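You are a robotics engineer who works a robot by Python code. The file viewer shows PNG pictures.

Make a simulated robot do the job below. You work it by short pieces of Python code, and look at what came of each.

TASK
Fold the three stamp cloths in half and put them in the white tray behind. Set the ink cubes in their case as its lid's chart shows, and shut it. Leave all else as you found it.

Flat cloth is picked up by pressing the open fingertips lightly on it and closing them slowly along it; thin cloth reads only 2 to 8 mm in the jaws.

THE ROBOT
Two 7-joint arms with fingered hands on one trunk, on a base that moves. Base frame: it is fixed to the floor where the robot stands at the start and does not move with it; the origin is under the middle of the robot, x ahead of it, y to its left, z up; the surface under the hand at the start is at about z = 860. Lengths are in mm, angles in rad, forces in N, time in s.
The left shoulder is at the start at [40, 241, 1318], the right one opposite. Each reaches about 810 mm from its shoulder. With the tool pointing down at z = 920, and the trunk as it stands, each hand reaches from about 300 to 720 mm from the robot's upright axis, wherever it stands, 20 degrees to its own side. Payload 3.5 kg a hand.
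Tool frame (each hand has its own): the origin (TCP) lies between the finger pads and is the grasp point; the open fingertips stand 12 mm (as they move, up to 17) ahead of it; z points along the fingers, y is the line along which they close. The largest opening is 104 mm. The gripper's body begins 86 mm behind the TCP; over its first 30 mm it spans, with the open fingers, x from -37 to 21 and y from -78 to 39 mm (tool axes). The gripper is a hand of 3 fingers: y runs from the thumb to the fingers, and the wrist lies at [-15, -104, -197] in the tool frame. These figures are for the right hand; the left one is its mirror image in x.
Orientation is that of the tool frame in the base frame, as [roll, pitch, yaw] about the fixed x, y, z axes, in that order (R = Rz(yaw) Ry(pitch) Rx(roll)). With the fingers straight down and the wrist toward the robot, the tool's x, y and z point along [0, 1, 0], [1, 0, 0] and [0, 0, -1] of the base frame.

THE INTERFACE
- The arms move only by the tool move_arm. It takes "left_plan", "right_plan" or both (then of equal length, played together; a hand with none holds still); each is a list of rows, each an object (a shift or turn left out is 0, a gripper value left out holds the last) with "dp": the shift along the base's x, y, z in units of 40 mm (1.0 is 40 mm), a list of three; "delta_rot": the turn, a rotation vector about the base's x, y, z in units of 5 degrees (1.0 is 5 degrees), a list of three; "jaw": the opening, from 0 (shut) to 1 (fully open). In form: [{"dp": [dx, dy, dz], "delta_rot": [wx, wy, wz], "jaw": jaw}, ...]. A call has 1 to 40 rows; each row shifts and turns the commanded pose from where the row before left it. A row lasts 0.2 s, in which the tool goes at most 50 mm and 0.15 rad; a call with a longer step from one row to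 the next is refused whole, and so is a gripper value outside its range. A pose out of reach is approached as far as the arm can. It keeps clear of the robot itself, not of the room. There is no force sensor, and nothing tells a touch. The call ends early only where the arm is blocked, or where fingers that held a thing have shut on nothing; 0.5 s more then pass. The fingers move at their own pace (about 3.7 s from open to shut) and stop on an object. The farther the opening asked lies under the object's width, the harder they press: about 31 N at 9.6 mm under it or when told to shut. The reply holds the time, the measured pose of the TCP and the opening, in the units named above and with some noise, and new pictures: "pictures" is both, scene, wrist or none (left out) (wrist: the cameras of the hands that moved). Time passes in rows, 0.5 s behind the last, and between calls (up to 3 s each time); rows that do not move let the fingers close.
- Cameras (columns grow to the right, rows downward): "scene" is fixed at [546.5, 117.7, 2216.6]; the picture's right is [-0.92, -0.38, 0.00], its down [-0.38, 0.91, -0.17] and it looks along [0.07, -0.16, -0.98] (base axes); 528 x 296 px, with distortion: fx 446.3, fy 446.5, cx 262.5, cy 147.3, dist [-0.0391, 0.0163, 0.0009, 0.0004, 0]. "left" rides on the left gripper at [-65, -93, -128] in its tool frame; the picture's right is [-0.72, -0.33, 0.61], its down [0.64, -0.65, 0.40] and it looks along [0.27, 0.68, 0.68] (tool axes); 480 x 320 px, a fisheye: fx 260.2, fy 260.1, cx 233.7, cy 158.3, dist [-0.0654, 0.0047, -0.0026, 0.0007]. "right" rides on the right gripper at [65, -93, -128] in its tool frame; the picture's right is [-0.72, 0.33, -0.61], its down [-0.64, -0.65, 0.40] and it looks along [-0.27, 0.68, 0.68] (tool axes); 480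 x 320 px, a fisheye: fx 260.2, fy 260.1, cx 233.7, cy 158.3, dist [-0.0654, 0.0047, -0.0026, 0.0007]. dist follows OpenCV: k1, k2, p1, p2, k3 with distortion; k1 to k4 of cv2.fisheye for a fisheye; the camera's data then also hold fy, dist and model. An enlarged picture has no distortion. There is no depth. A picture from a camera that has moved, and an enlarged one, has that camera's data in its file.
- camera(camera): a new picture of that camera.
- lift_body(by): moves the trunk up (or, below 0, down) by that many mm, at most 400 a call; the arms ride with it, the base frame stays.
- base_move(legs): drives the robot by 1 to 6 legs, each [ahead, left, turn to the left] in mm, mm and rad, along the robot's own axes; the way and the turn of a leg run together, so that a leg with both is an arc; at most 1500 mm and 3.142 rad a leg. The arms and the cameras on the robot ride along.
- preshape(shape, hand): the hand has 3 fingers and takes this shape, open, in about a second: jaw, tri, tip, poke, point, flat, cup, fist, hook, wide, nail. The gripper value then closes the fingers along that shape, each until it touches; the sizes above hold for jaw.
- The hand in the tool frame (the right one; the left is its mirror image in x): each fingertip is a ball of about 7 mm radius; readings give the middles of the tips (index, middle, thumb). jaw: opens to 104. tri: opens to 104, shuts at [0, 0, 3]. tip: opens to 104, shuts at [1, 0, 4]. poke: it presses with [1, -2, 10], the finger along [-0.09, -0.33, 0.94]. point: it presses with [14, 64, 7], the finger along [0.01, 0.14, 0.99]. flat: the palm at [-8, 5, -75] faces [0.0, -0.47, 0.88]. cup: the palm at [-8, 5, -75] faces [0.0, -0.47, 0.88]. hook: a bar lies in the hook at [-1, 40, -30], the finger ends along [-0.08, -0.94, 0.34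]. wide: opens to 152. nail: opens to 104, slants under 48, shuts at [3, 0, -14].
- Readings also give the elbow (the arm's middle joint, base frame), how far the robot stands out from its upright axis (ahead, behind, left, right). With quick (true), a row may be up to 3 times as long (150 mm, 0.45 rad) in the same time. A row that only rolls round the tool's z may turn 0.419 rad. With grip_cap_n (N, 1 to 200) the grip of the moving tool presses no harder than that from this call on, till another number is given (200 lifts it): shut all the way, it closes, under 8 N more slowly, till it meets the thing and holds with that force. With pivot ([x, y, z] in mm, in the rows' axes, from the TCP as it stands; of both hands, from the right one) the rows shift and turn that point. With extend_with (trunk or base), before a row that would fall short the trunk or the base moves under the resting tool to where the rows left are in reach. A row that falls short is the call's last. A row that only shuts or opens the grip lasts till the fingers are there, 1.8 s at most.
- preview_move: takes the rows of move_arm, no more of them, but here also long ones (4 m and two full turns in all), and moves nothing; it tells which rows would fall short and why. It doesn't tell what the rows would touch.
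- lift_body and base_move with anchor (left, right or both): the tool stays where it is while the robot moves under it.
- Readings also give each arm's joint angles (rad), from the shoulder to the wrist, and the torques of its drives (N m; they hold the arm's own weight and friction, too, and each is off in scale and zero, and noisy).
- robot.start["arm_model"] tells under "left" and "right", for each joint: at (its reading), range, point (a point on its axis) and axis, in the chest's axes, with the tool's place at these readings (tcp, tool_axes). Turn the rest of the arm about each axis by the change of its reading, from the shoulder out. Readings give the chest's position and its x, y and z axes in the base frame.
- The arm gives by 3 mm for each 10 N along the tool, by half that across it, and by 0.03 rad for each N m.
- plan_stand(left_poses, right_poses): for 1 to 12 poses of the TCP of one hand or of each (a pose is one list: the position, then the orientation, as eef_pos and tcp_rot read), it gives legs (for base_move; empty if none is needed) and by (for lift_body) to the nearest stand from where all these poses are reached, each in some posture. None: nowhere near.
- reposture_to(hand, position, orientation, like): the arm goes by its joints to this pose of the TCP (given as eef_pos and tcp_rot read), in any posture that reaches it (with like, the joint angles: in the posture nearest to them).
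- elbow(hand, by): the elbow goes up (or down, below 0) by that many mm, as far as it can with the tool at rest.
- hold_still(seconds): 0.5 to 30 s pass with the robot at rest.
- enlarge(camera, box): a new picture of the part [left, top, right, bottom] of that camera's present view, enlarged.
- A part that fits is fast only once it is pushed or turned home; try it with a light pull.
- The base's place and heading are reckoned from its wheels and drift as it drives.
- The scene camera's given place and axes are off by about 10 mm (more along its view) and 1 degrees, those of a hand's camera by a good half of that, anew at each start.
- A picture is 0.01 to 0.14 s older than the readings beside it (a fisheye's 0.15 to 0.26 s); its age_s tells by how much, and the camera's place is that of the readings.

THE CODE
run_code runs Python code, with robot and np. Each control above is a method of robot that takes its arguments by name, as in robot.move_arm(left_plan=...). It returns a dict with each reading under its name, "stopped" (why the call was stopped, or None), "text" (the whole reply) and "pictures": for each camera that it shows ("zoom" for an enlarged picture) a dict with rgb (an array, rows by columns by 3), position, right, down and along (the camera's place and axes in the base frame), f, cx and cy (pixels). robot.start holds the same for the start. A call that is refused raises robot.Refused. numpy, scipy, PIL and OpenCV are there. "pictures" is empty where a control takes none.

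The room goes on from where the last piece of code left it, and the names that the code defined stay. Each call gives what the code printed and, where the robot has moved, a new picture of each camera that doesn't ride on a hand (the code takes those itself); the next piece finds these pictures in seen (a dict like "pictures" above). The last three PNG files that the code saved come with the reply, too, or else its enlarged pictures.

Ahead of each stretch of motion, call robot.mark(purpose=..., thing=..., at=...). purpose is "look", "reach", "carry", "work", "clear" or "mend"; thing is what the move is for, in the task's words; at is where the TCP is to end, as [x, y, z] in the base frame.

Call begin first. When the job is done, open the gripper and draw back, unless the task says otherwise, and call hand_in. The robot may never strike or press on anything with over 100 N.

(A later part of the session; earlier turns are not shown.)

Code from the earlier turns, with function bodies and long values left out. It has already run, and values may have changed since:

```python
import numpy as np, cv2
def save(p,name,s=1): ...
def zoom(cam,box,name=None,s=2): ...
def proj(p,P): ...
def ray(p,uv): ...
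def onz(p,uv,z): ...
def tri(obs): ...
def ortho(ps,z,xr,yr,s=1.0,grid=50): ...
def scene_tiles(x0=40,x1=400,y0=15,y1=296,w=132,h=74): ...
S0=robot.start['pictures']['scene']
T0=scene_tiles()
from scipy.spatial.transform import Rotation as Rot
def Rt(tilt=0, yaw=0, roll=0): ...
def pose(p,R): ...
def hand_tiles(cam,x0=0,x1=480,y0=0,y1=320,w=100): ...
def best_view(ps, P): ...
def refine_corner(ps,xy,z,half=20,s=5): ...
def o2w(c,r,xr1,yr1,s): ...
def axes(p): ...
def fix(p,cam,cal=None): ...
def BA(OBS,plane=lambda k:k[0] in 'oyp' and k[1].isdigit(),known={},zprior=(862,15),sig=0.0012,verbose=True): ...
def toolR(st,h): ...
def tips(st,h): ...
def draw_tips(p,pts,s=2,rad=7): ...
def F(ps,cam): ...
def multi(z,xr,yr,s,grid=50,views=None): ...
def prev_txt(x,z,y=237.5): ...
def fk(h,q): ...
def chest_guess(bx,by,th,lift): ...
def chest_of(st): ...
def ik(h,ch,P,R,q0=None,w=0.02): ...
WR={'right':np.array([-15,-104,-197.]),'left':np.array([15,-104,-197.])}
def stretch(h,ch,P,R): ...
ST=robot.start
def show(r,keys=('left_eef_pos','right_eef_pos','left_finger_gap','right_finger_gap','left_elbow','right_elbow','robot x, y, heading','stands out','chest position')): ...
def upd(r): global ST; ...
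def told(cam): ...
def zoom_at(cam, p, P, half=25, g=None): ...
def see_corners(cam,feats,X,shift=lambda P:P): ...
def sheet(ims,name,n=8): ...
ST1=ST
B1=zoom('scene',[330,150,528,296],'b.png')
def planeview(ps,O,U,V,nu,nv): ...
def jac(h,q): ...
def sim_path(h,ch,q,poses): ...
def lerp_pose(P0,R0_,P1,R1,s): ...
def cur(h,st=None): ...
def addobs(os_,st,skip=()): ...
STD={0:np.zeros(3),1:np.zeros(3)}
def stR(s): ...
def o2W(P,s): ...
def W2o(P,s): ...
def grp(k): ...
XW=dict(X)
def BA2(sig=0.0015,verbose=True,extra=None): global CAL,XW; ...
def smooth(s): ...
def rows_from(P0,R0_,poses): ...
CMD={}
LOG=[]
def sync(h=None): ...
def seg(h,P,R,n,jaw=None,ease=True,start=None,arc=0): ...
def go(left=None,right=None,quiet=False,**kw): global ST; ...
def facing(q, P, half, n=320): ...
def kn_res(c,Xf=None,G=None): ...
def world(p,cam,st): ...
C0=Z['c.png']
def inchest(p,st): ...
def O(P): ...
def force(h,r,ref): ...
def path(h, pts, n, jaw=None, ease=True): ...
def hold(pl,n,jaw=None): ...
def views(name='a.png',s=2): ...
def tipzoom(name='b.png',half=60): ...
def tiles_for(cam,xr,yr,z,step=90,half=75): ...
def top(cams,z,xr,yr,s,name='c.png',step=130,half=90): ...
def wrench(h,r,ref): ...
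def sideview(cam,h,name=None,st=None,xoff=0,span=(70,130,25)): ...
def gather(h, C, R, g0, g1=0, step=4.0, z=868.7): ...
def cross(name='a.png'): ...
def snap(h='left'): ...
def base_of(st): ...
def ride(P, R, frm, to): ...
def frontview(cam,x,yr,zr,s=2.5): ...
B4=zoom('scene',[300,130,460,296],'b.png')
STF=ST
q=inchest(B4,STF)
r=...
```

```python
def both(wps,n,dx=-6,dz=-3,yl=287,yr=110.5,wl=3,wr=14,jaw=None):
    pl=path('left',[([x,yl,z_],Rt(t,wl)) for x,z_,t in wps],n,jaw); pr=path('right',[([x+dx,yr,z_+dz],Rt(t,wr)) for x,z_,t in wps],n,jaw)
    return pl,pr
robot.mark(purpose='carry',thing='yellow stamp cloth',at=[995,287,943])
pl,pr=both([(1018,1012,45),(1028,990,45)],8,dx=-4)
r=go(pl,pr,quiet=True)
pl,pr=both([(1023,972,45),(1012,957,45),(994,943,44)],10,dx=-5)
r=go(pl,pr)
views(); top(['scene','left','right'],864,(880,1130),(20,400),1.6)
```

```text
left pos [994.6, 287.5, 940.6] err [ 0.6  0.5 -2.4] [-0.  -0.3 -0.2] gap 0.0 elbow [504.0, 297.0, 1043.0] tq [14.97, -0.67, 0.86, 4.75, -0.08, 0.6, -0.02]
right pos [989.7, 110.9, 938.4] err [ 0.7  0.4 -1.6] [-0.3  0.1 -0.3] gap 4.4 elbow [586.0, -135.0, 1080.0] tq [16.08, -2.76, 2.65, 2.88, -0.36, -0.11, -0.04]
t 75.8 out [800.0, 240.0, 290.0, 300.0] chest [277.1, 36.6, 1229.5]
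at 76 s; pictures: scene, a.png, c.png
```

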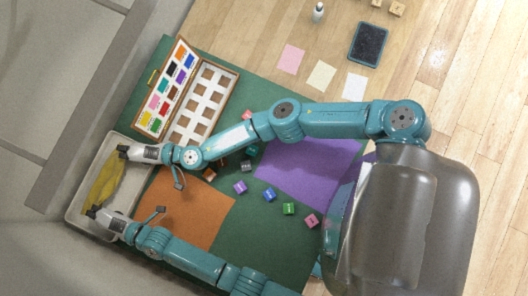

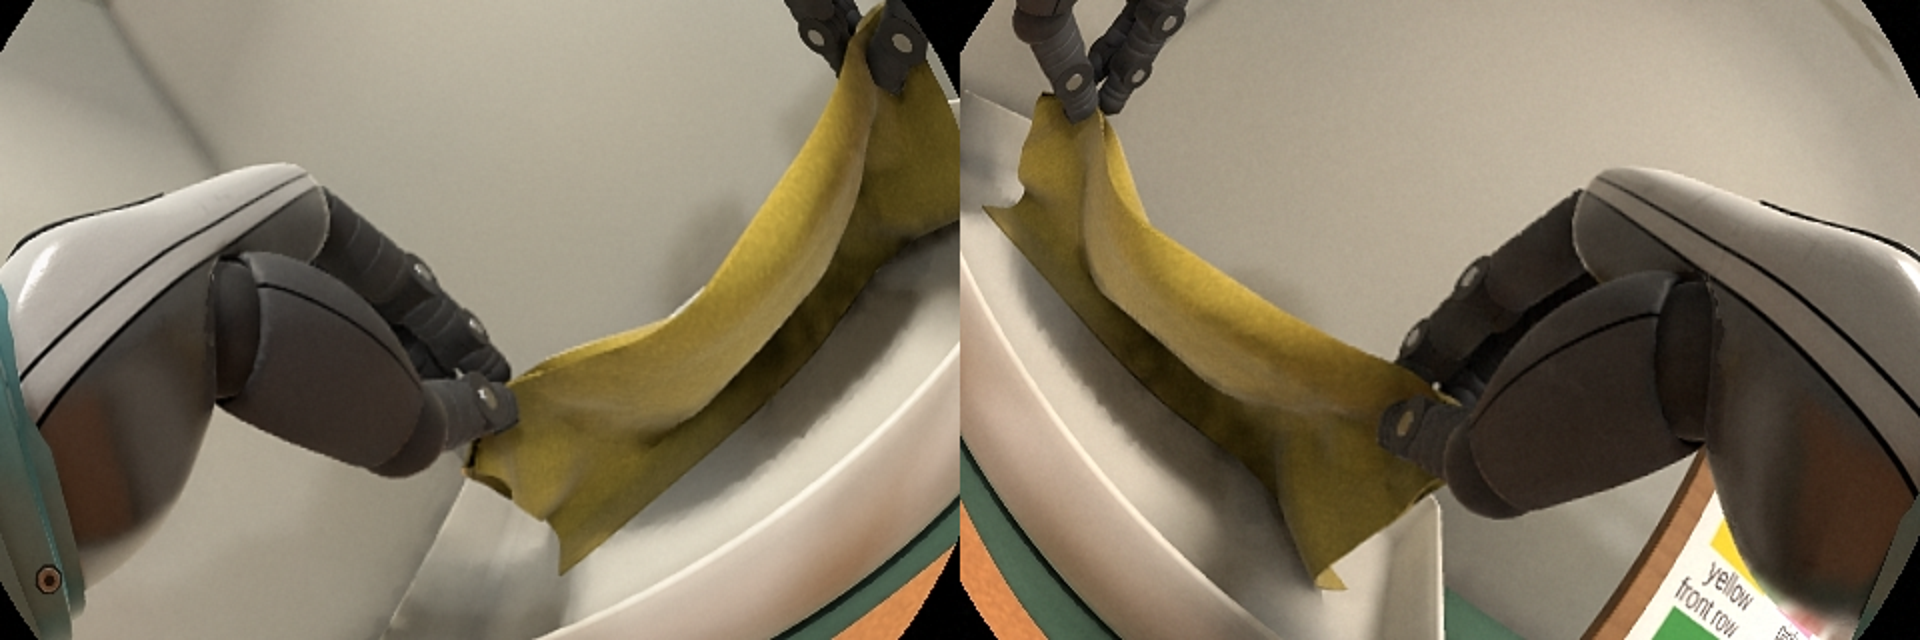

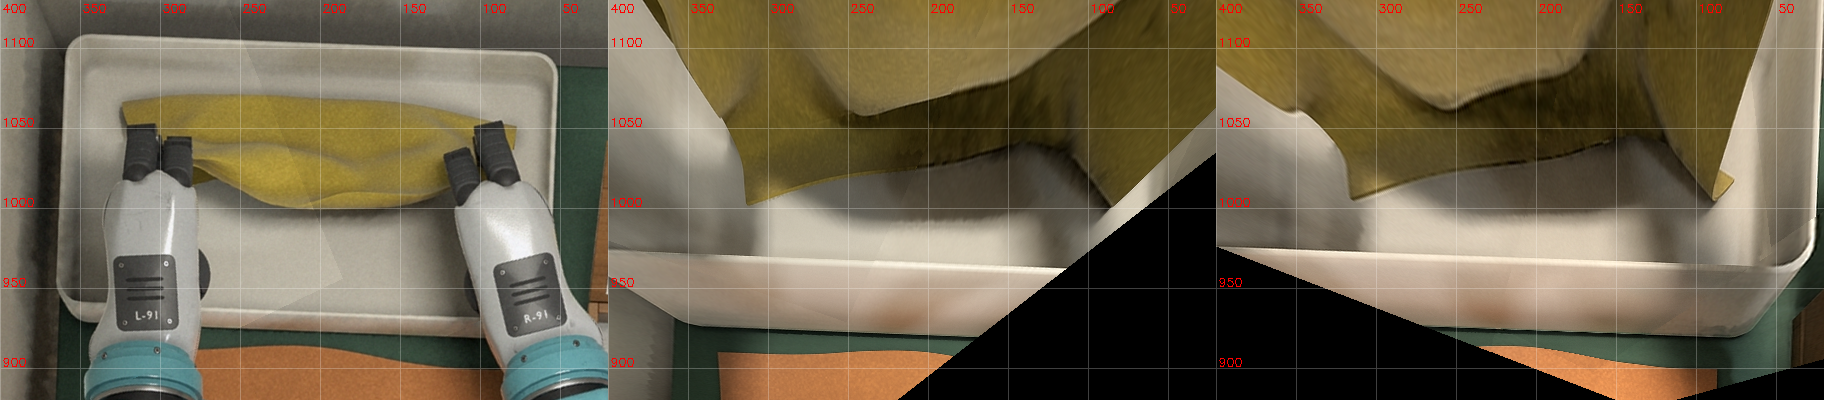

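```python
robot.mark(purpose='mend',thing='yellow stamp cloth',at=[1025,287,1005])
pl,pr=both([(1000,975,44),(1000,1008,44)],7,dx=-5,dz=-10)
r=go(pl,pr)
r=upd(robot.base_move(legs=[[27,0,0]])); print(r['chest axes'],r['left_joint torques'],r['right_joint torques']); sync()
views(); save(np.hstack([frontview(c,ST['left_eef_pos'][0]+7,(50,370),(850,1050),2.8) for c in ('left','right')]),'b.png')
top(['scene'],875,(880,1130),(20,400),2)
```

```text
left pos [1001.0, 287.3, 1005.8] err [ 1.   0.3 -2.2] [ 0.  -0.3 -0.1] gap 0.0 elbow [510.0, 319.0, 1055.0] tq [15.64, -0.28, 1.64, 4.9, -0.14, 0.52, -0.02]
right pos [995.8, 110.7, 996.3] err [ 0.8  0.2 -1.7] [-0.2  0.2 -0.2] gap 4.4 elbow [599.0, -153.0, 1097.0] tq [16.27, -2.12, 2.89, 2.97, -0.49, 0.14, 0.03]
t 77.7 out [810.0, 240.0, 310.0, 310.0] chest [277.1, 36.5, 1229.5]
t 78.8 stopped None {'L_eef_pos': [1028.5, 291.4, 1004.8], 'R_eef_pos': [1023.0, 115.3, 995.4], 'L_finger_gap': 0.0, 'R_finger_gap': 4.4, 'L_elbow': [537.0, 323.0, 1055.0], 'R_elbow': [626.0, -149.0, 1097.0], 'robot x, y, heading': [264.2, 34.3, 0.135], 'stands out': [810.0, 240.0, 310.0, 310.0], 'chest position': [304.9, 40.4, 1229.5]}
[[0.9846, 0.1356, -0.1101], [-0.1364, 0.9907, 0.0], [0.1091, 0.015, 0.9939]] [15.72, -1.22, 1.89, 4.57, -0.2, 0.65, 0.02] [16.34, -2.06, 2.92, 3.46, -0.45, 0.16, 0.0]
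at 81 s; pictures: scene, a.png, b.png, c.png
```

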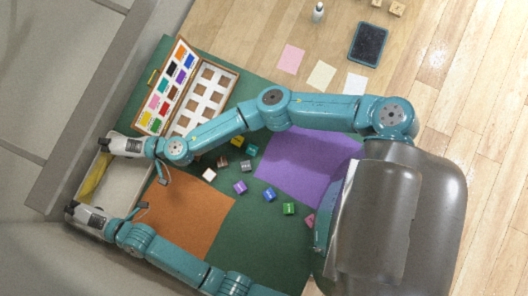

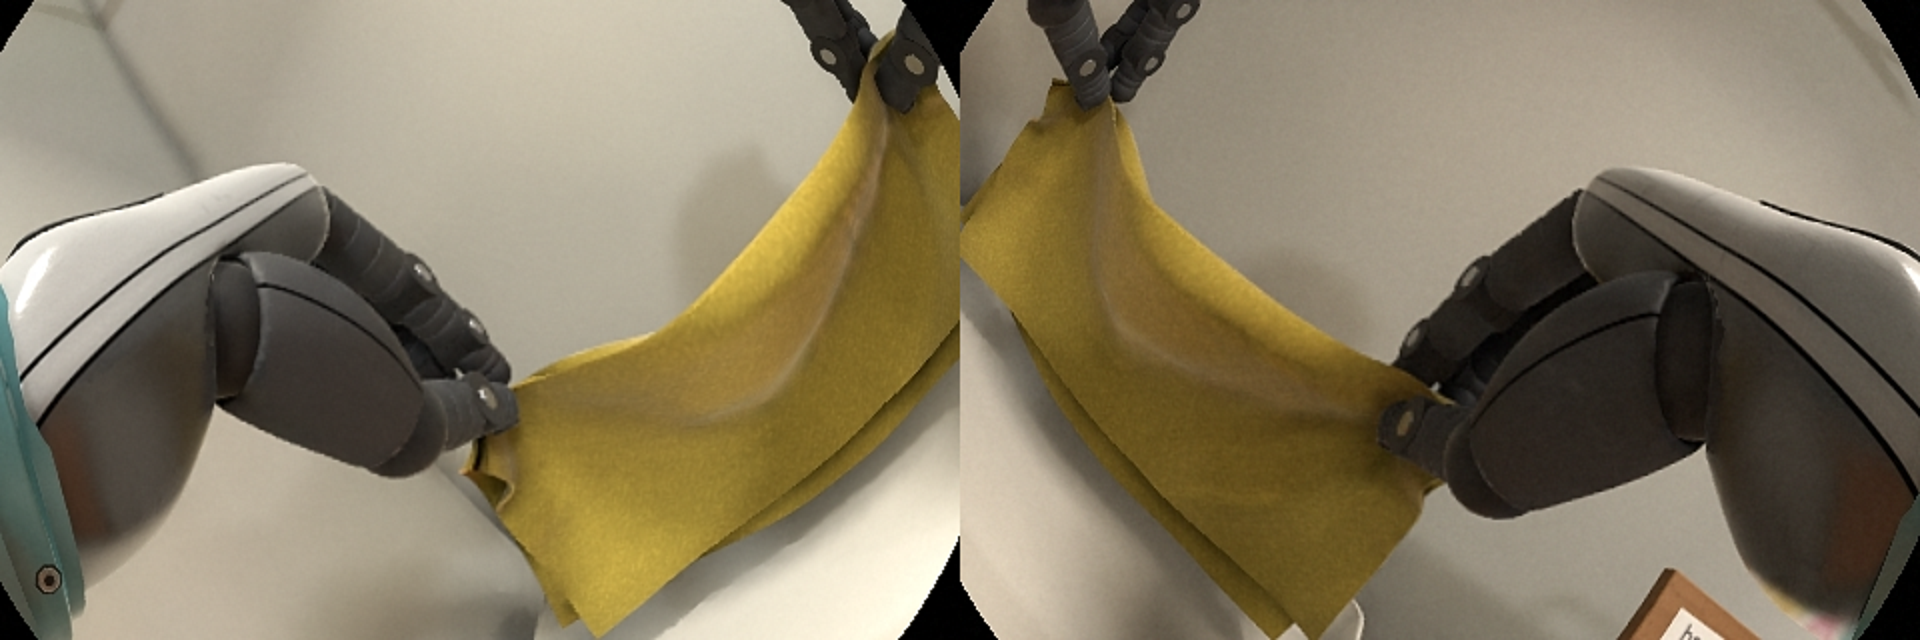

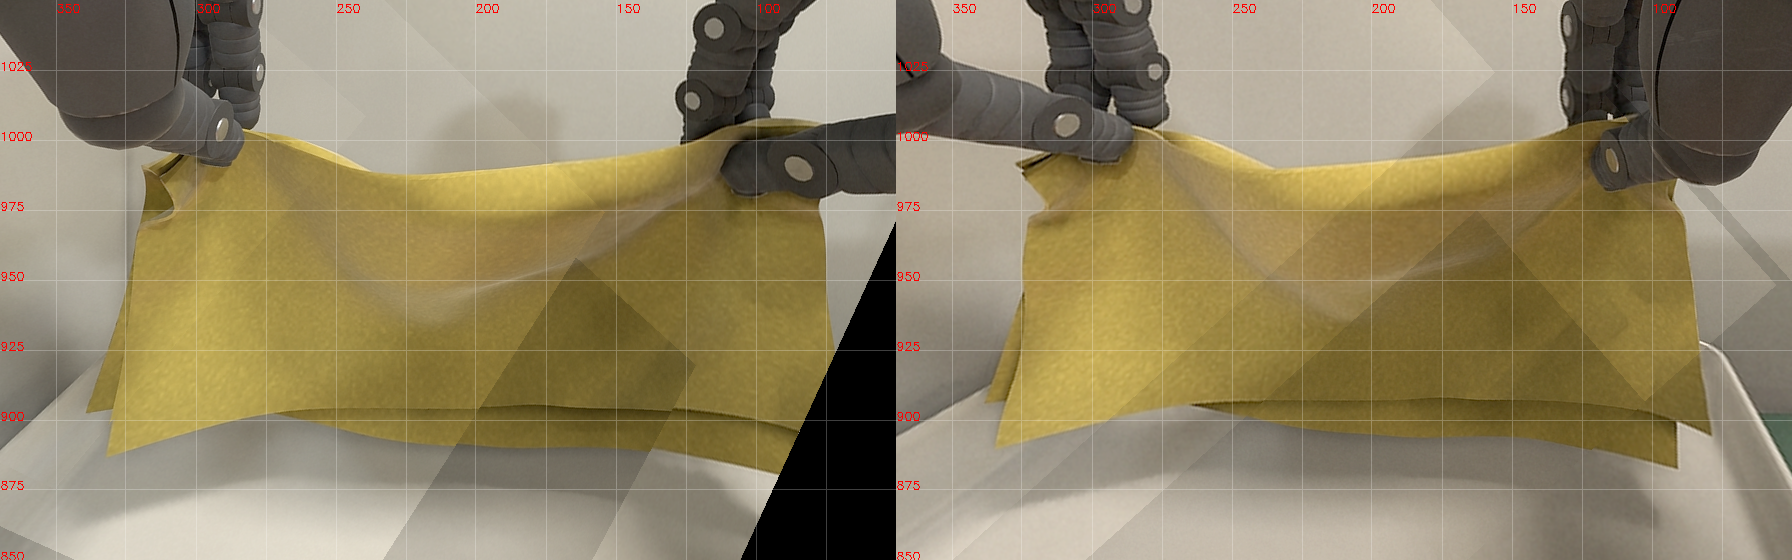

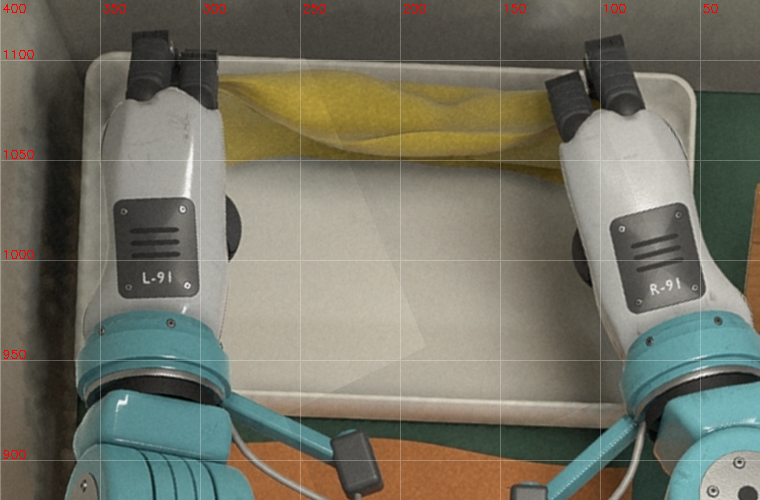

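```python
robot.mark(purpose='carry',thing='yellow stamp cloth',at=[1003,285,956])
kw=dict(dx=-5,dz=-9,yl=285,yr=108.5,wl=8,wr=14)
pl,pr=both([(1046,1000,45),(1055,989,45)],5,**kw)
pl2=[];pr2=[]
for x,z_ in [(1054,985),(1049,981),(1041,977),(1032,972),(1023,967),(1015,963),(1008,959),(1003,956)]:
    pl2.append((np.array([x,285.,z_]),Rt(44,8),None)); pr2.append((np.array([x-5,108.5,z_-9]),Rt(44,14),None))
print([l[:150] for l in robot.preview_move(left_plan=rows_from(*CMD['left'],pl+pl2),right_plan=rows_from(*CMD['right'],pr+pr2))['text'].split('\n') if 'fingertips' not in l])
```

```text
['every row is in reach']
at 81 s; pictures: scene
```

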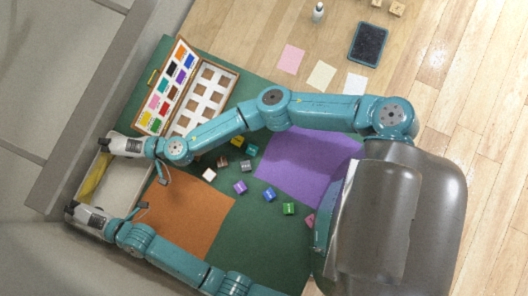

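```python
r=go(pl+pl2,pr+pr2)
views(); top(['scene','left','right'],864,(880,1130),(20,400),1.6)
```

```text
left pos [1002.7, 285.2, 956.5] err [-0.3  0.2  0.5] [ 0.3 -0.1  0.1] gap 0.0 elbow [513.0, 310.0, 1024.0] tq [14.88, -1.77, 1.8, 4.49, -0.35, 0.47, 0.03]
right pos [996.9, 108.4, 947.9] err [-1.1 -0.1  0.9] [-0.  -0.2 -0.2] gap 4.4 elbow [615.0, -164.0, 1072.0] tq [14.7, -1.27, 3.05, 3.36, -0.46, -0.27, -0.09]
t 84.0 out [780.0, 240.0, 300.0, 320.0] chest [304.1, 40.2, 1229.5]
at 85 s; pictures: scene, a.png, c.png
```

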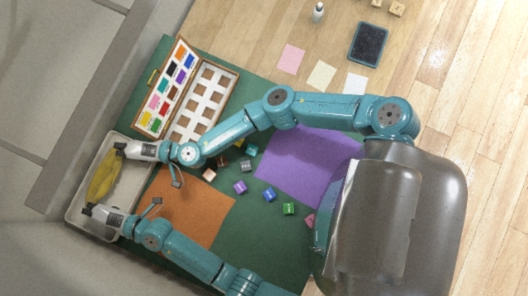

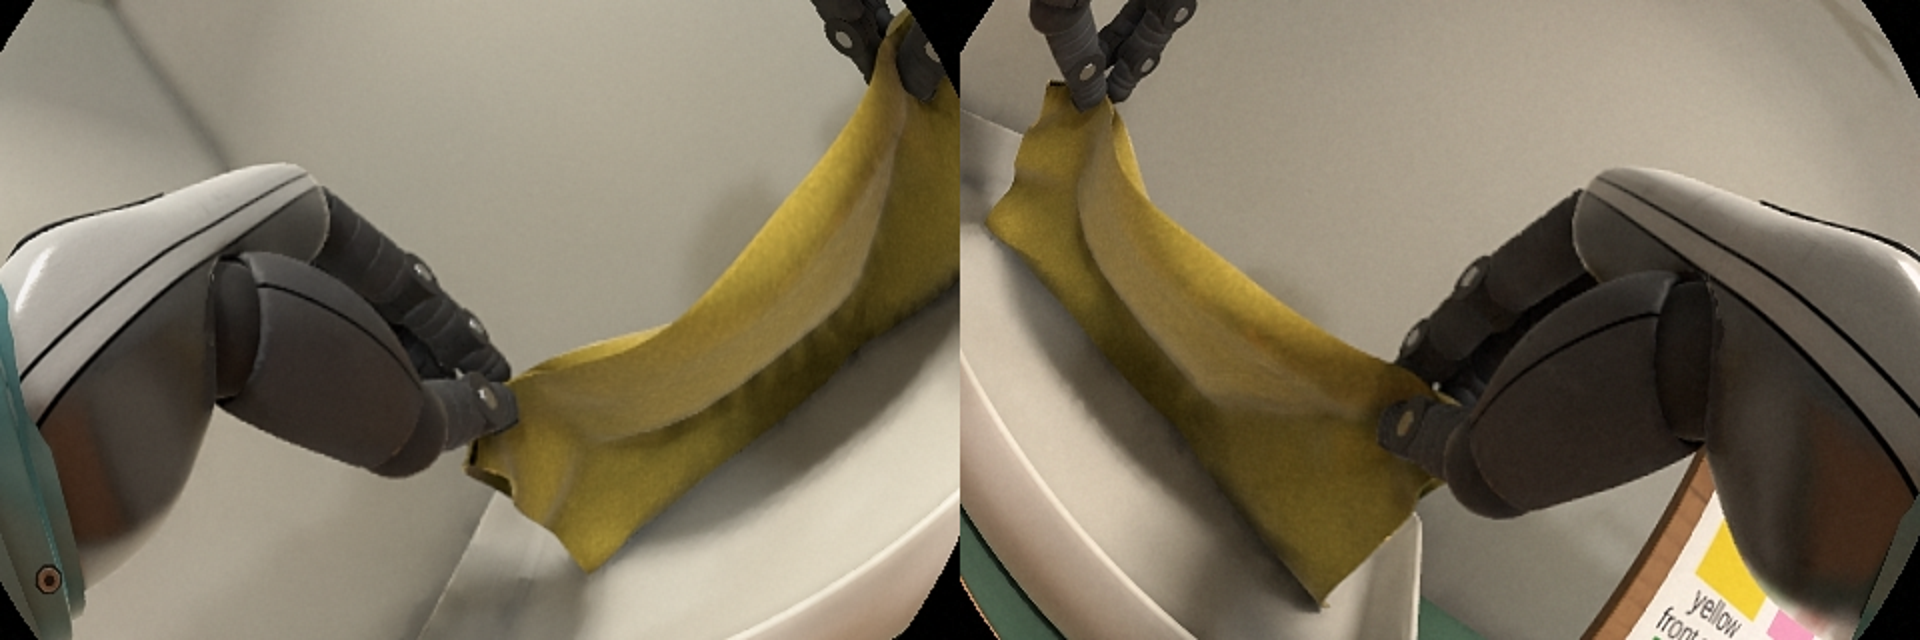

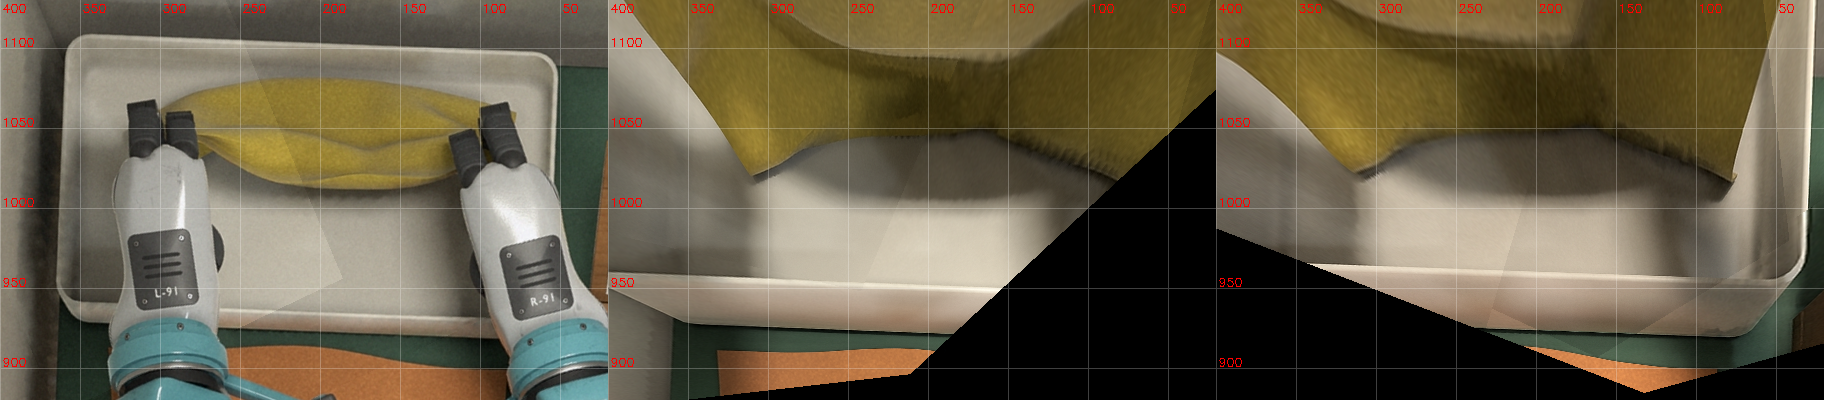

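```python
ims=[]
for c,P in (('left',[1020,305,875]),('right',[1020,305,875]),('left',[1015,100,875]),('right',[1015,100,875])):
    p=told(c); z=zoom_at(c,p,np.array(P,float),55)
    if z is None: z=zoom(c,[380,100,480,200] if c=='left' else [0,80,100,180])
    im,_,_=facing(fix(z,c),np.array(P,float),55,450); ims.append((255*(im/255.)**0.6).astype(np.uint8))
save(np.hstack(ims),'a.png')
```

```text
at 85 s; pictures: a.png
```

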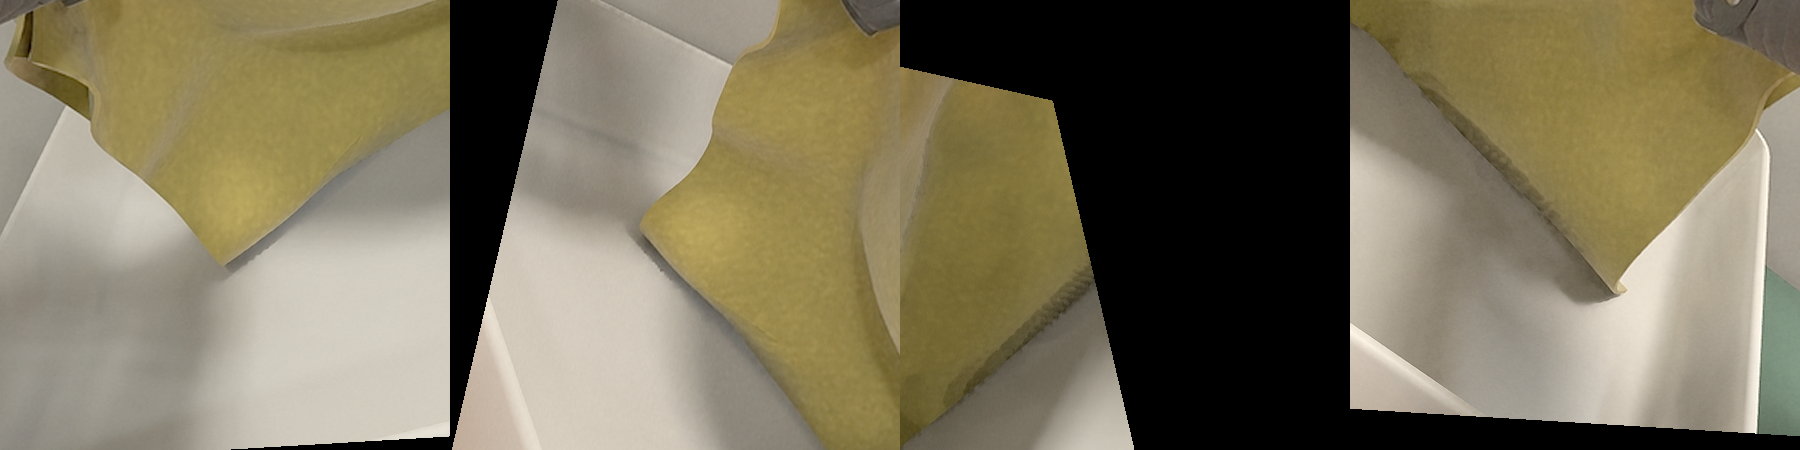

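```python
robot.mark(purpose='carry',thing='yellow stamp cloth',at=[960,286,913])
pl=path('left',[([982,285.5,936],Rt(42,9)),([960,286,913],Rt(38,9))],8); pr=path('right',[([976,108.5,930],Rt(42,13)),([954,109,912],Rt(38,12))],8)
r=go(pl,pr)
views(); top(['scene'],870,(880,1130),(20,400),2.5)
```

```text
left pos [959.0, 285.6, 913.2] err [-1.  -0.4  0.2] [-0.  -0.2 -0.1] gap 0.0 elbow [481.0, 323.0, 995.0] tq [12.98, -0.57, 2.27, 4.78, -0.44, 0.51, 0.05]
right pos [953.2, 108.7, 912.0] err [-0.8 -0.3  0. ] [-0.2 -0.1  0.1] gap 4.4 elbow [602.0, -177.0, 1051.0] tq [14.71, -2.57, 3.18, 3.02, -0.5, -0.11, -0.07]
t 86.4 out [740.0, 240.0, 320.0, 330.0] chest [304.0, 40.0, 1229.5]
at 87 s; pictures: scene, a.png, c.png
```

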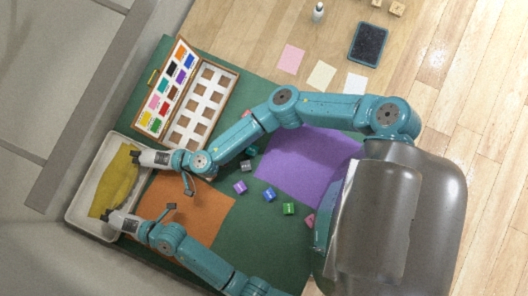

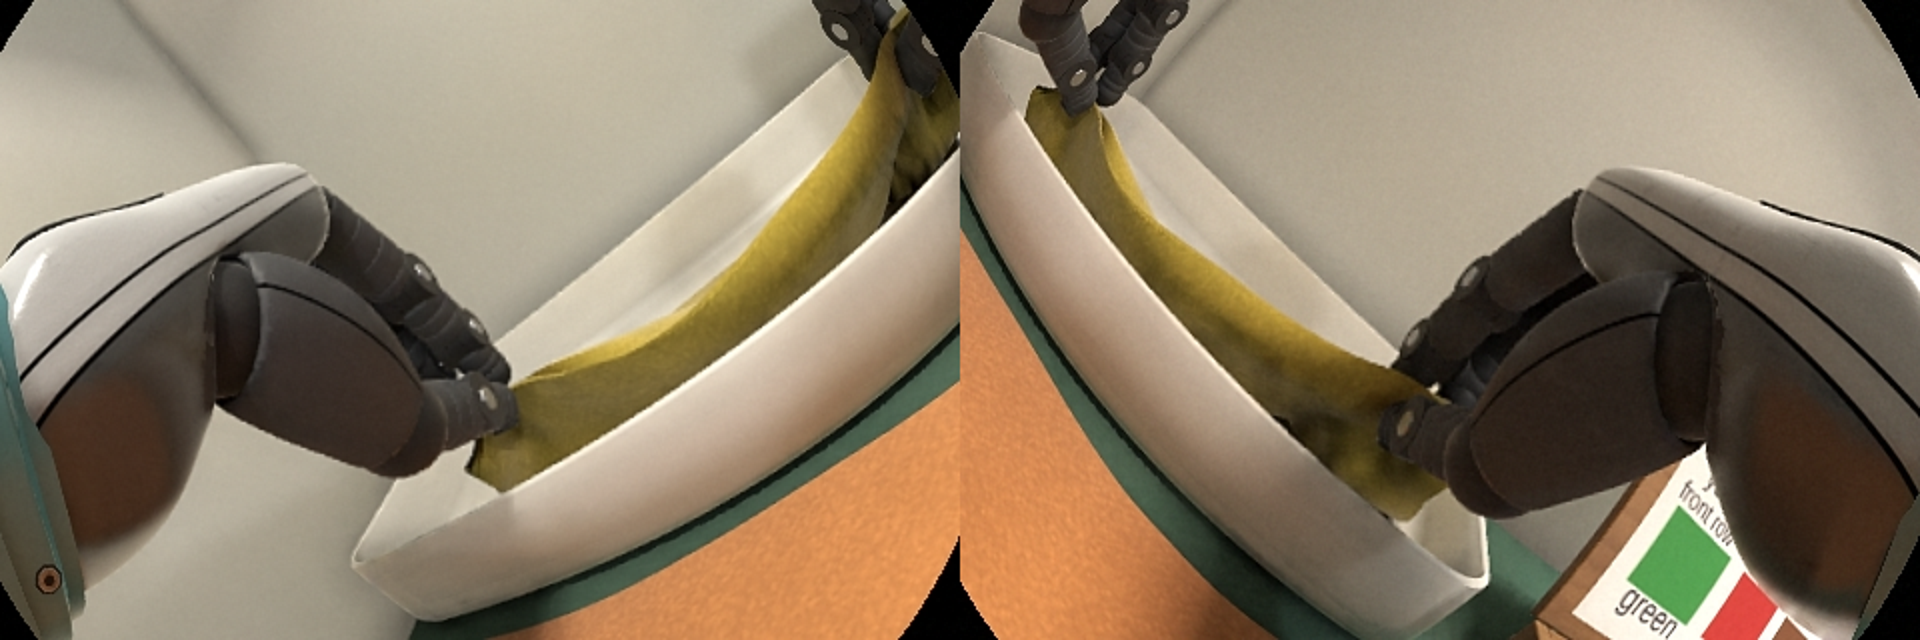

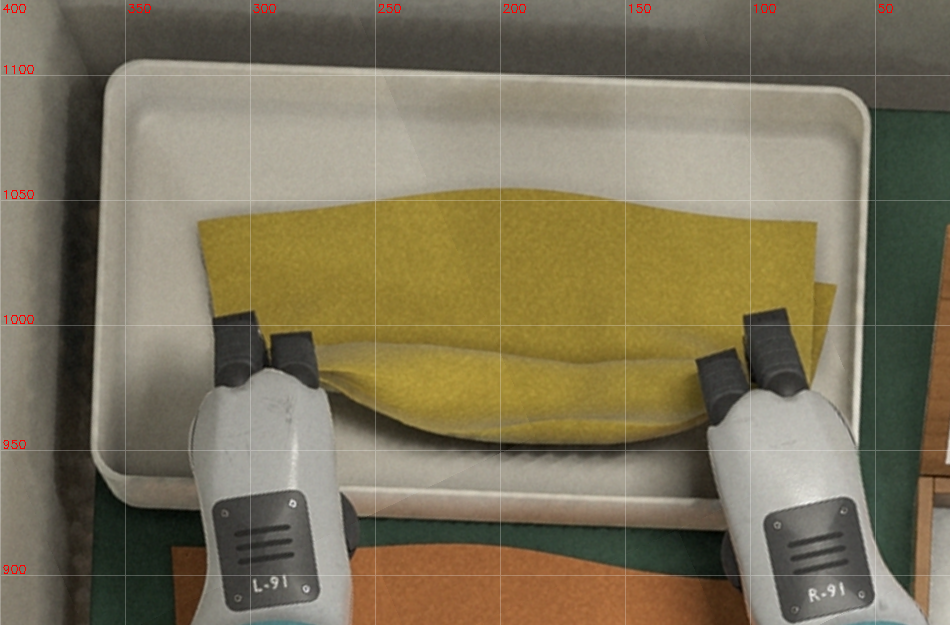

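```python
def release(PL_,PR_,tilt,wl,wr,up=(-6,0,62),g=24):
    out=[]
    for h,P,w in (('left',PL_,wl),('right',PR_,wr)):
        R=Rt(tilt,w); P=np.array(P,float); pl=seg(h,P,R,3)
        pl+=[(P+R[:,1]*3,R,12),(P+R[:,1]*7,R,g),(P+R[:,1]*9,R,g)]
        pl+=seg(h,P+R[:,1]*9+np.array(up),R,6,g,start=pl[-1][:2]); out.append(pl)
    return out
robot.mark(purpose='clear',thing='yellow stamp cloth',at=[964,287,970])
pl,pr=release([962,287,902],[956,110,902],30,9,12)
r=go(pl,pr)
views(); top(['scene'],870,(880,1130),(20,400),2.5)
```

```text
!! t: 90.3
left_eef_pos: [961.8, 279.3, 963.0]
left_tcp_rot: [2.62, 0.005, 1.717]
left_finger_gap: 25.2
left_shape: jaw
left_fingertips: [[-5.9, 20.7, 4.7], [10.8, 19.1, 3.7], [0.1, -19.9, 2.8]]
left_joint angles: [0.857, 0.131, -0.497, 1.257, -0.129, -0.833, 0.6]
left_joint torques: [13.59, -0.36, 2.79, 4.47, -0.46, 0.45, 0.02]
left_elbow: [508.0, 338.0, 1024.0]
right_eef_pos: [956.8, 111.3, 966.6]
right_tcp_rot: [2.616, 0.002, 1.781]
right_finger_gap: 25.5
right_shape: jaw
right_fingertips: [[6.3, 19.1, 4.1], [-11.0, 20.2, 3.7], [-0.6, -20.6, 2.7]]
right_joint angles: [1.175, 0.162, -1.232, 1.22, -0.03, -0.97, 1.22]
right_joint torques: [15.45, -1.48, 3.92, 3.51, -0.55, 0.39, -0.01]
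right_elbow: [626.0, -180.0, 1089.0]
left joints allow a turn about the tool's z of: [1.396, -1.396]
right joints allow a turn about the tool's z of: [1.047, -0.873]
trunk travel left (down, up): [-323.0, 431.0]
robot x, y, heading: [264.4, 34.7, 0.136]
stands out: [760.0, 240.0, 340.0, 340.0]
chest position: [304.2, 40.6, 1229.2]
chest axes: [[0.9847, 0.1358, -0.1095], [-0.1366, 0.9906, 0.0], [0.1085, 0.015, 0.994]]
stopped in row 12 (left hand): the arm was blocked; the commanded pose is now the measured one
left pos [961.8, 279.3, 963.0] err [0. 0. 0.] [0. 0. 0.] gap 25.2 elbow [508.0, 338.0, 1024.0] tq [13.59, -0.36, 2.79, 4.47, -0.46, 0.45, 0.02]
right pos [956.8, 111.3, 966.6] err [0. 0. 0.] [0. 0. 0.] gap 25.5 elbow [626.0, -180.0, 1089.0] tq [15.45, -1.48, 3.92, 3.51, -0.55, 0.39, -0.01]
t 90.3 out [760.0, 240.0, 340.0, 340.0] chest [304.2, 40.6, 1229.2]
at 90 s; pictures: scene, a.png, c.png
```

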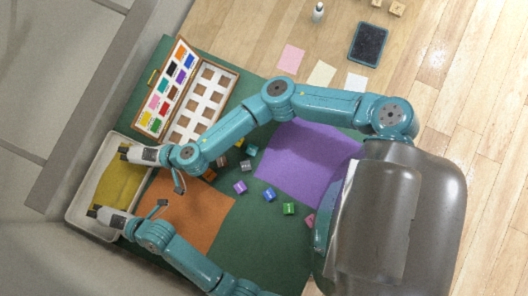

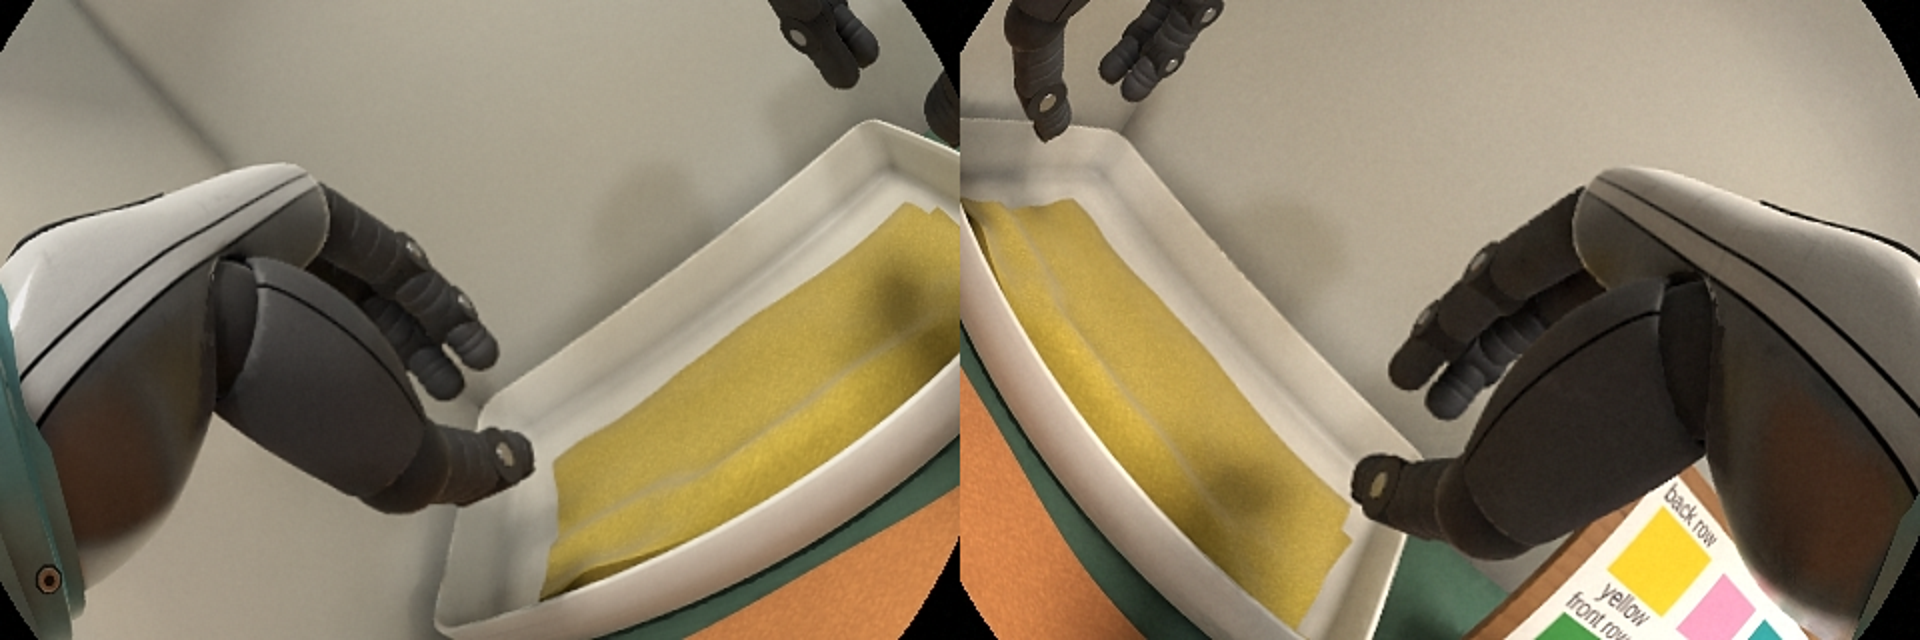

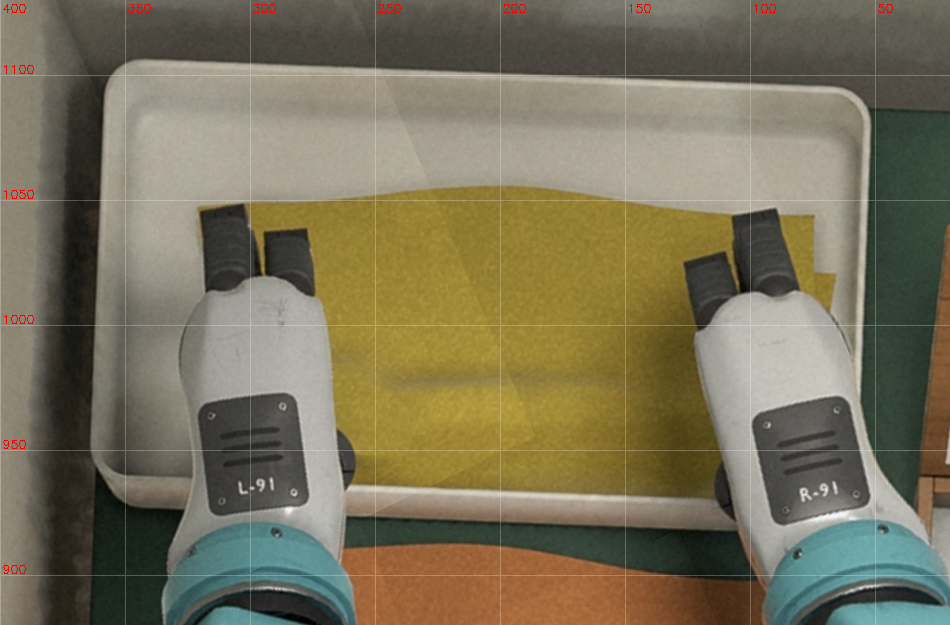

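```python
def swivel(h,st):
    ch=chest_of(st); _,_,pts=fk(h,st[h+'_joint angles']); W=pts@ch[1].T+ch[0]; s,e,w=W[1],W[3],W[5]
    u=(w-s)/np.linalg.norm(w-s); v=e-s-u*((e-s)@u); dn=np.array([0,0,-1.]); dn-=u*(dn@u); dn/=np.linalg.norm(dn); out=np.cross(u,dn)*(1 if h=='left' else -1)
    return round(np.linalg.norm(w-s)),round(np.linalg.norm(v)),round(np.degrees(np.arctan2(v@out,v@dn)))
for r in LOG[::2]+LOG[-7:]: print(r['t'],r['left_eef_pos'],r['left_elbow'],swivel('left',r),swivel('right',r),r['left_joint angles'])
```

```text
7.8 [496.2, 297.5, 945.8] [121.0, 310.0, 1068.0] (443, 189, 23) (506, 145, 42) [0.454, 0.309, -0.225, 1.616, 0.297, -1.297, 0.155]
14.3 [508.7, 312.6, 871.0] [125.0, 306.0, 1068.0] (493, 155, 25) (554, 90, 63) [0.464, 0.295, -0.244, 1.321, 0.353, -1.021, 0.016]
17.9 [505.9, 309.6, 891.4] [122.0, 309.0, 1068.0] (480, 165, 25) (545, 103, 62) [0.457, 0.307, -0.239, 1.405, 0.353, -1.096, 0.04]
28.9 [524.1, 309.9, 889.6] [136.0, 307.0, 1074.0] (494, 154, 24) (562, 77, 62) [0.508, 0.291, -0.25, 1.316, 0.372, -1.037, 0.0]
35.6 [498.4, 306.4, 873.1] [98.0, 308.0, 1057.0] (477, 168, 25) (553, 91, 62) [0.368, 0.314, -0.229, 1.426, 0.36, -0.941, 0.014]
43.0 [559.6, 303.8, 886.6] [173.0, 295.0, 1094.0] (526, 126, 22) (542, 107, 62) [0.644, 0.23, -0.279, 1.091, 0.363, -0.969, -0.031]
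49.2 [540.2, 302.8, 888.5] [152.0, 300.0, 1081.0] (508, 143, 23) (542, 107, 62) [0.565, 0.26, -0.267, 1.227, 0.363, -1.012, -0.007]
52.3 [544.1, 304.3, 869.4] [153.0, 295.0, 1079.0] (518, 134, 23) (542, 107, 62) [0.56, 0.244, -0.267, 1.154, 0.349, -0.916, -0.012]
55.2 [538.6, 304.6, 872.5] [145.0, 297.0, 1076.0] (511, 140, 23) (542, 107, 62) [0.534, 0.255, -0.264, 1.201, 0.344, -0.925, -0.002]
59.3 [535.3, 301.3, 929.1] [137.0, 306.0, 1074.0] (476, 168, 23) (538, 111, 69) [0.51, 0.288, -0.241, 1.431, 0.335, -1.084, 0.054]
73.6 [1028.7, 287.1, 988.4] [539.0, 282.0, 1101.0] (578, 39, -2) (576, 43, 43) [1.15, -0.108, -0.019, 0.466, -0.356, -0.084, 0.319]
77.7 [1001.0, 287.3, 1005.8] [510.0, 319.0, 1055.0] (546, 102, 20) (549, 98, 61) [0.988, 0.061, -0.386, 0.913, -0.187, -0.363, 0.522]
86.4 [959.0, 285.6, 913.2] [481.0, 323.0, 995.0] (515, 136, 20) (521, 130, 60) [0.717, 0.093, -0.436, 1.171, -0.457, -0.541, 0.801]
63.9 [736.5, 245.0, 1124.0] [246.0, 257.0, 1156.0] (541, 108, 21) (543, 106, 83) [0.949, 0.075, -0.403, 0.958, -0.194, -0.419, 0.548]
73.6 [1028.7, 287.1, 988.4] [539.0, 282.0, 1101.0] (578, 39, -2) (576, 43, 43) [1.15, -0.108, -0.019, 0.466, -0.356, -0.084, 0.319]
75.8 [994.6, 287.5, 940.6] [504.0, 297.0, 1043.0] (562, 77, 10) (563, 75, 61) [0.934, -0.023, -0.232, 0.735, -0.41, -0.155, 0.572]
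77.7 [1001.0, 287.3, 1005.8] [510.0, 319.0, 1055.0] (546, 102, 20) (549, 98, 61) [0.988, 0.061, -0.386, 0.913, -0.187, -0.363, 0.522]
84.0 [1002.7, 285.2, 956.5] [513.0, 310.0, 1024.0] (539, 111, 18) (541, 108, 63) [0.855, 0.031, -0.398, 0.981, -0.593, -0.407, 0.887]
86.4 [959.0, 285.6, 913.2] [481.0, 323.0, 995.0] (515, 136, 20) (521, 130, 60) [0.717, 0.093, -0.436, 1.171, -0.457, -0.541, 0.801]
90.3 [961.8, 279.3, 963.0] [508.0, 338.0, 1024.0] (503, 147, 25) (508, 142, 62) [0.857, 0.131, -0.497, 1.257, -0.129, -0.833, 0.6]
at 90 s; pictures: none, as the robot has not moved
```

```python
def chest_at(bx,by,th,cz=1229.5):
    d=1324.3-cz; off=17.8+d*0.245; ph=0.0525+d*0.0006; Rz=Rot.from_euler('z',th).as_matrix()
    return np.array([bx,by,0])+Rz@np.array([off,0,cz]), Rz@Rot.from_euler('y',ph).as_matrix()
def elbow_pred(h,ch,P,R,sw=26):
    s=ch[0]+ch[1]@np.array([20,240.5 if h=='left' else -240.5,0]); w=np.array(P)+R@WR[h]; d=np.linalg.norm(w-s); u=(w-s)/d
    a=(d*d+303.5**2-279.5**2)/(2*d); r=np.sqrt(max(303.5**2-a*a,0)); dn=np.array([0,0,-1.]); dn-=u*(dn@u); dn/=np.linalg.norm(dn); out=np.cross(u,dn)*(1 if h=='left' else -1)
    return round(d),(s+a*u+r*(np.cos(np.radians(sw))*dn+np.sin(np.radians(sw))*out)).round()
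print(elbow_pred('left',chest_of(ST),*cur('left'),25))
for stand in [(150,5,.135),(165,-10,.135),(175,-20,.135),(160,-15,.17),(150,-10,.17)]:
    ch=chest_at(*stand); print(stand)
    for P,t in (([787,300,870],1),([787,298,960],10),([830,285,1030],35),([870,250,1040],45)):
        print('   ',P,elbow_pred('left',ch,P,Rt(t,3)),elbow_pred('right',ch,np.array(P)-[8,177,0],Rt(t,3),60))
save(ortho(F([S0]+T0,'scene'),861,(630,940),(60,380),3,25),'o.png')
```

```text
(504, array([ 509.,  337., 1023.]))
(150, 5, 0.135)
    [787, 300, 870] (530, array([ 402.,  331., 1038.])) (564, array([ 497., -111., 1108.]))
    [787, 298, 960] (484, array([ 392.,  348., 1035.])) (523, array([ 514., -148., 1116.]))
    [830, 285, 1030] (465, array([ 381.,  346., 1022.])) (500, array([ 515., -173., 1103.]))
    [870, 250, 1040] (494, array([ 397.,  320., 1028.])) (505, array([ 513., -196., 1093.]))
(165, -10, 0.135)
    [787, 300, 870] (517, array([ 403.,  327., 1028.])) (562, array([ 509., -120., 1105.]))
    [787, 298, 960] (471, array([ 395.,  343., 1027.])) (522, array([ 526., -154., 1115.]))
    [830, 285, 1030] (452, array([ 383.,  341., 1015.])) (498, array([ 527., -178., 1103.]))
    [870, 250, 1040] (480, array([ 399.,  317., 1019.])) (501, array([ 526., -203., 1091.]))
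(175, -20, 0.135)
    [787, 300, 870] (510, array([ 403.,  324., 1021.])) (561, array([ 516., -126., 1104.]))
    [787, 298, 960] (463, array([ 396.,  340., 1023.])) (521, array([ 534., -157., 1115.]))
    [830, 285, 1030] (443, array([ 384.,  337., 1010.])) (497, array([ 535., -180., 1102.]))
    [870, 250, 1040] (470, array([ 400.,  314., 1013.])) (499, array([ 535., -207., 1090.]))
(160, -15, 0.17)
    [787, 300, 870] (531, array([ 401.,  320., 1039.])) (561, array([ 511., -123., 1104.]))
    [787, 298, 960] (485, array([ 391.,  337., 1036.])) (520, array([ 529., -155., 1115.]))
    [830, 285, 1030] (465, array([ 378.,  335., 1022.])) (497, array([ 530., -179., 1102.]))
    [870, 250, 1040] (493, array([ 394.,  310., 1028.])) (500, array([ 529., -205., 1090.]))
(150, -10, 0.17)
    [787, 300, 870] (540, array([ 400.,  319., 1048.])) (565, array([ 502., -115., 1108.]))
    [787, 298, 960] (494, array([ 388.,  337., 1042.])) (525, array([ 520., -151., 1117.]))
    [830, 285, 1030] (475, array([ 376.,  335., 1028.])) (501, array([ 521., -175., 1104.]))
    [870, 250, 1040] (503, array([ 392.,  310., 1034.])) (505, array([ 520., -200., 1093.]))
at 90 s; pictures: o.png
```

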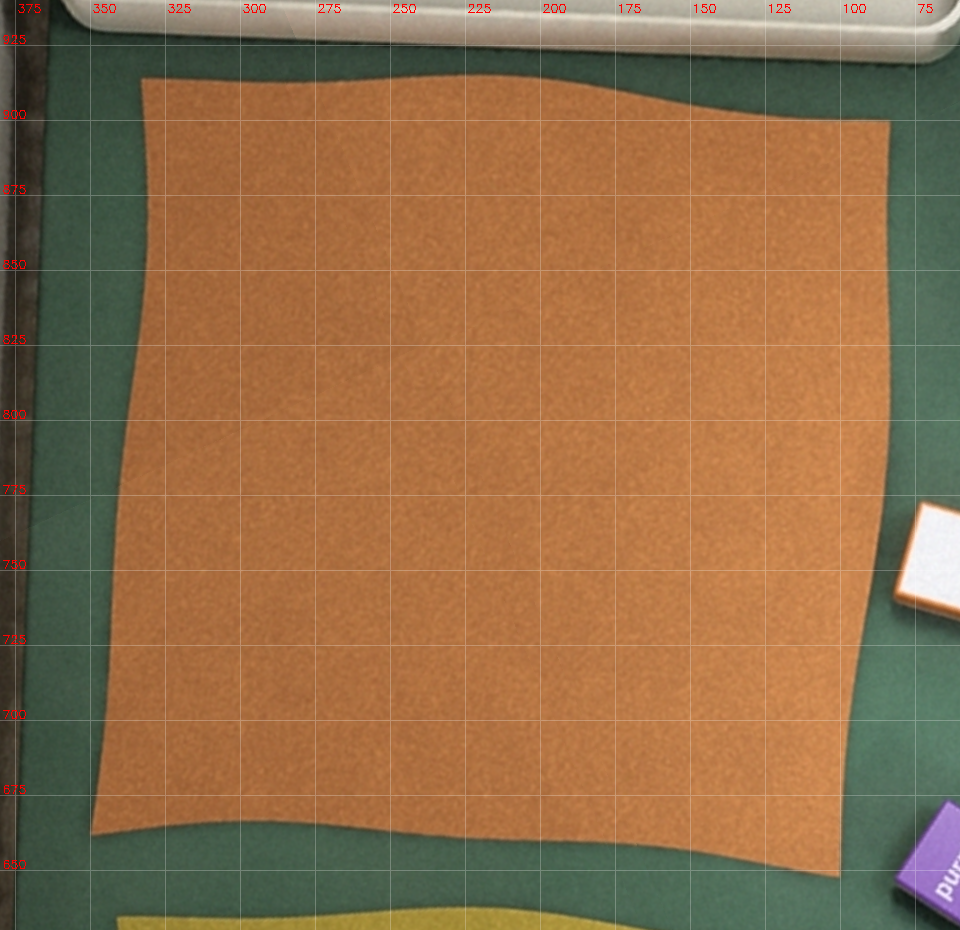

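```python
def drive(to,**kw):
    b,th=base_of(ST); c,_=chest_of(ST); off=17.8+(1324.3-c[2])*0.245; b=c[:2]-off*np.array([np.cos(th),np.sin(th)])
    d=np.array(to[:2])-b; dt=to[2]-th; m=th+dt/2
    leg=[float(d[0]*np.cos(m)+d[1]*np.sin(m)),float(-d[0]*np.sin(m)+d[1]*np.cos(m)),float(dt)]
    r=upd(robot.base_move(legs=[leg],**kw)); sync(); print('leg',np.round(leg,3),'heading',round(base_of(r)[1],3),r['left_joint torques']); return r
robot.mark(purpose='reach',thing='orange stamp cloth',at=[790,300,870])
r=drive((165,-25,0.17))
SID=3; STD[3]=STD[2].copy()
oL,i1,_=see_corners('left',['o3','o4','o1','o2'],XW,O); oR,i2,_=see_corners('right',['o1','o2','o3','o4'],XW,O)
sheet(i1+i2,'a.png'); top(['scene'],866,(880,1130),(20,400),2.5)
ch=chest_of(ST)
for P,t in (([789,300,870],1),([792,298,892],1),([815,280,935],10)): print(elbow_pred('left',ch,P,Rt(t,2)),elbow_pred('right',ch,np.array(P)-[12,177,0],Rt(t,2),60))
```

```text
t 91.8 stopped None {'L_eef_pos': [857.6, 242.8, 963.5], 'R_eef_pos': [858.7, 74.5, 967.3], 'L_finger_gap': 25.2, 'R_finger_gap': 25.5, 'L_elbow': [403.0, 286.0, 1024.0], 'R_elbow': [539.0, -227.0, 1089.0], 'robot x, y, heading': [173.3, -22.7, 0.165], 'stands out': [760.0, 240.0, 340.0, 340.0], 'chest position': [208.6, -18.5, 1229.4]}
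leg [-1.065e+02 -4.422e+01  3.300e-02] heading 0.171 [13.9, -1.04, 2.61, 4.22, -0.41, 0.5, 0.0]
(527, array([ 403.,  316., 1036.])) (560, array([ 516., -126., 1104.]))
(524, array([ 408.,  318., 1043.])) (555, array([ 523., -132., 1111.]))
(509, array([ 408.,  316., 1042.])) (533, array([ 534., -163., 1109.]))
at 92 s; pictures: scene, a.png, c.png
```

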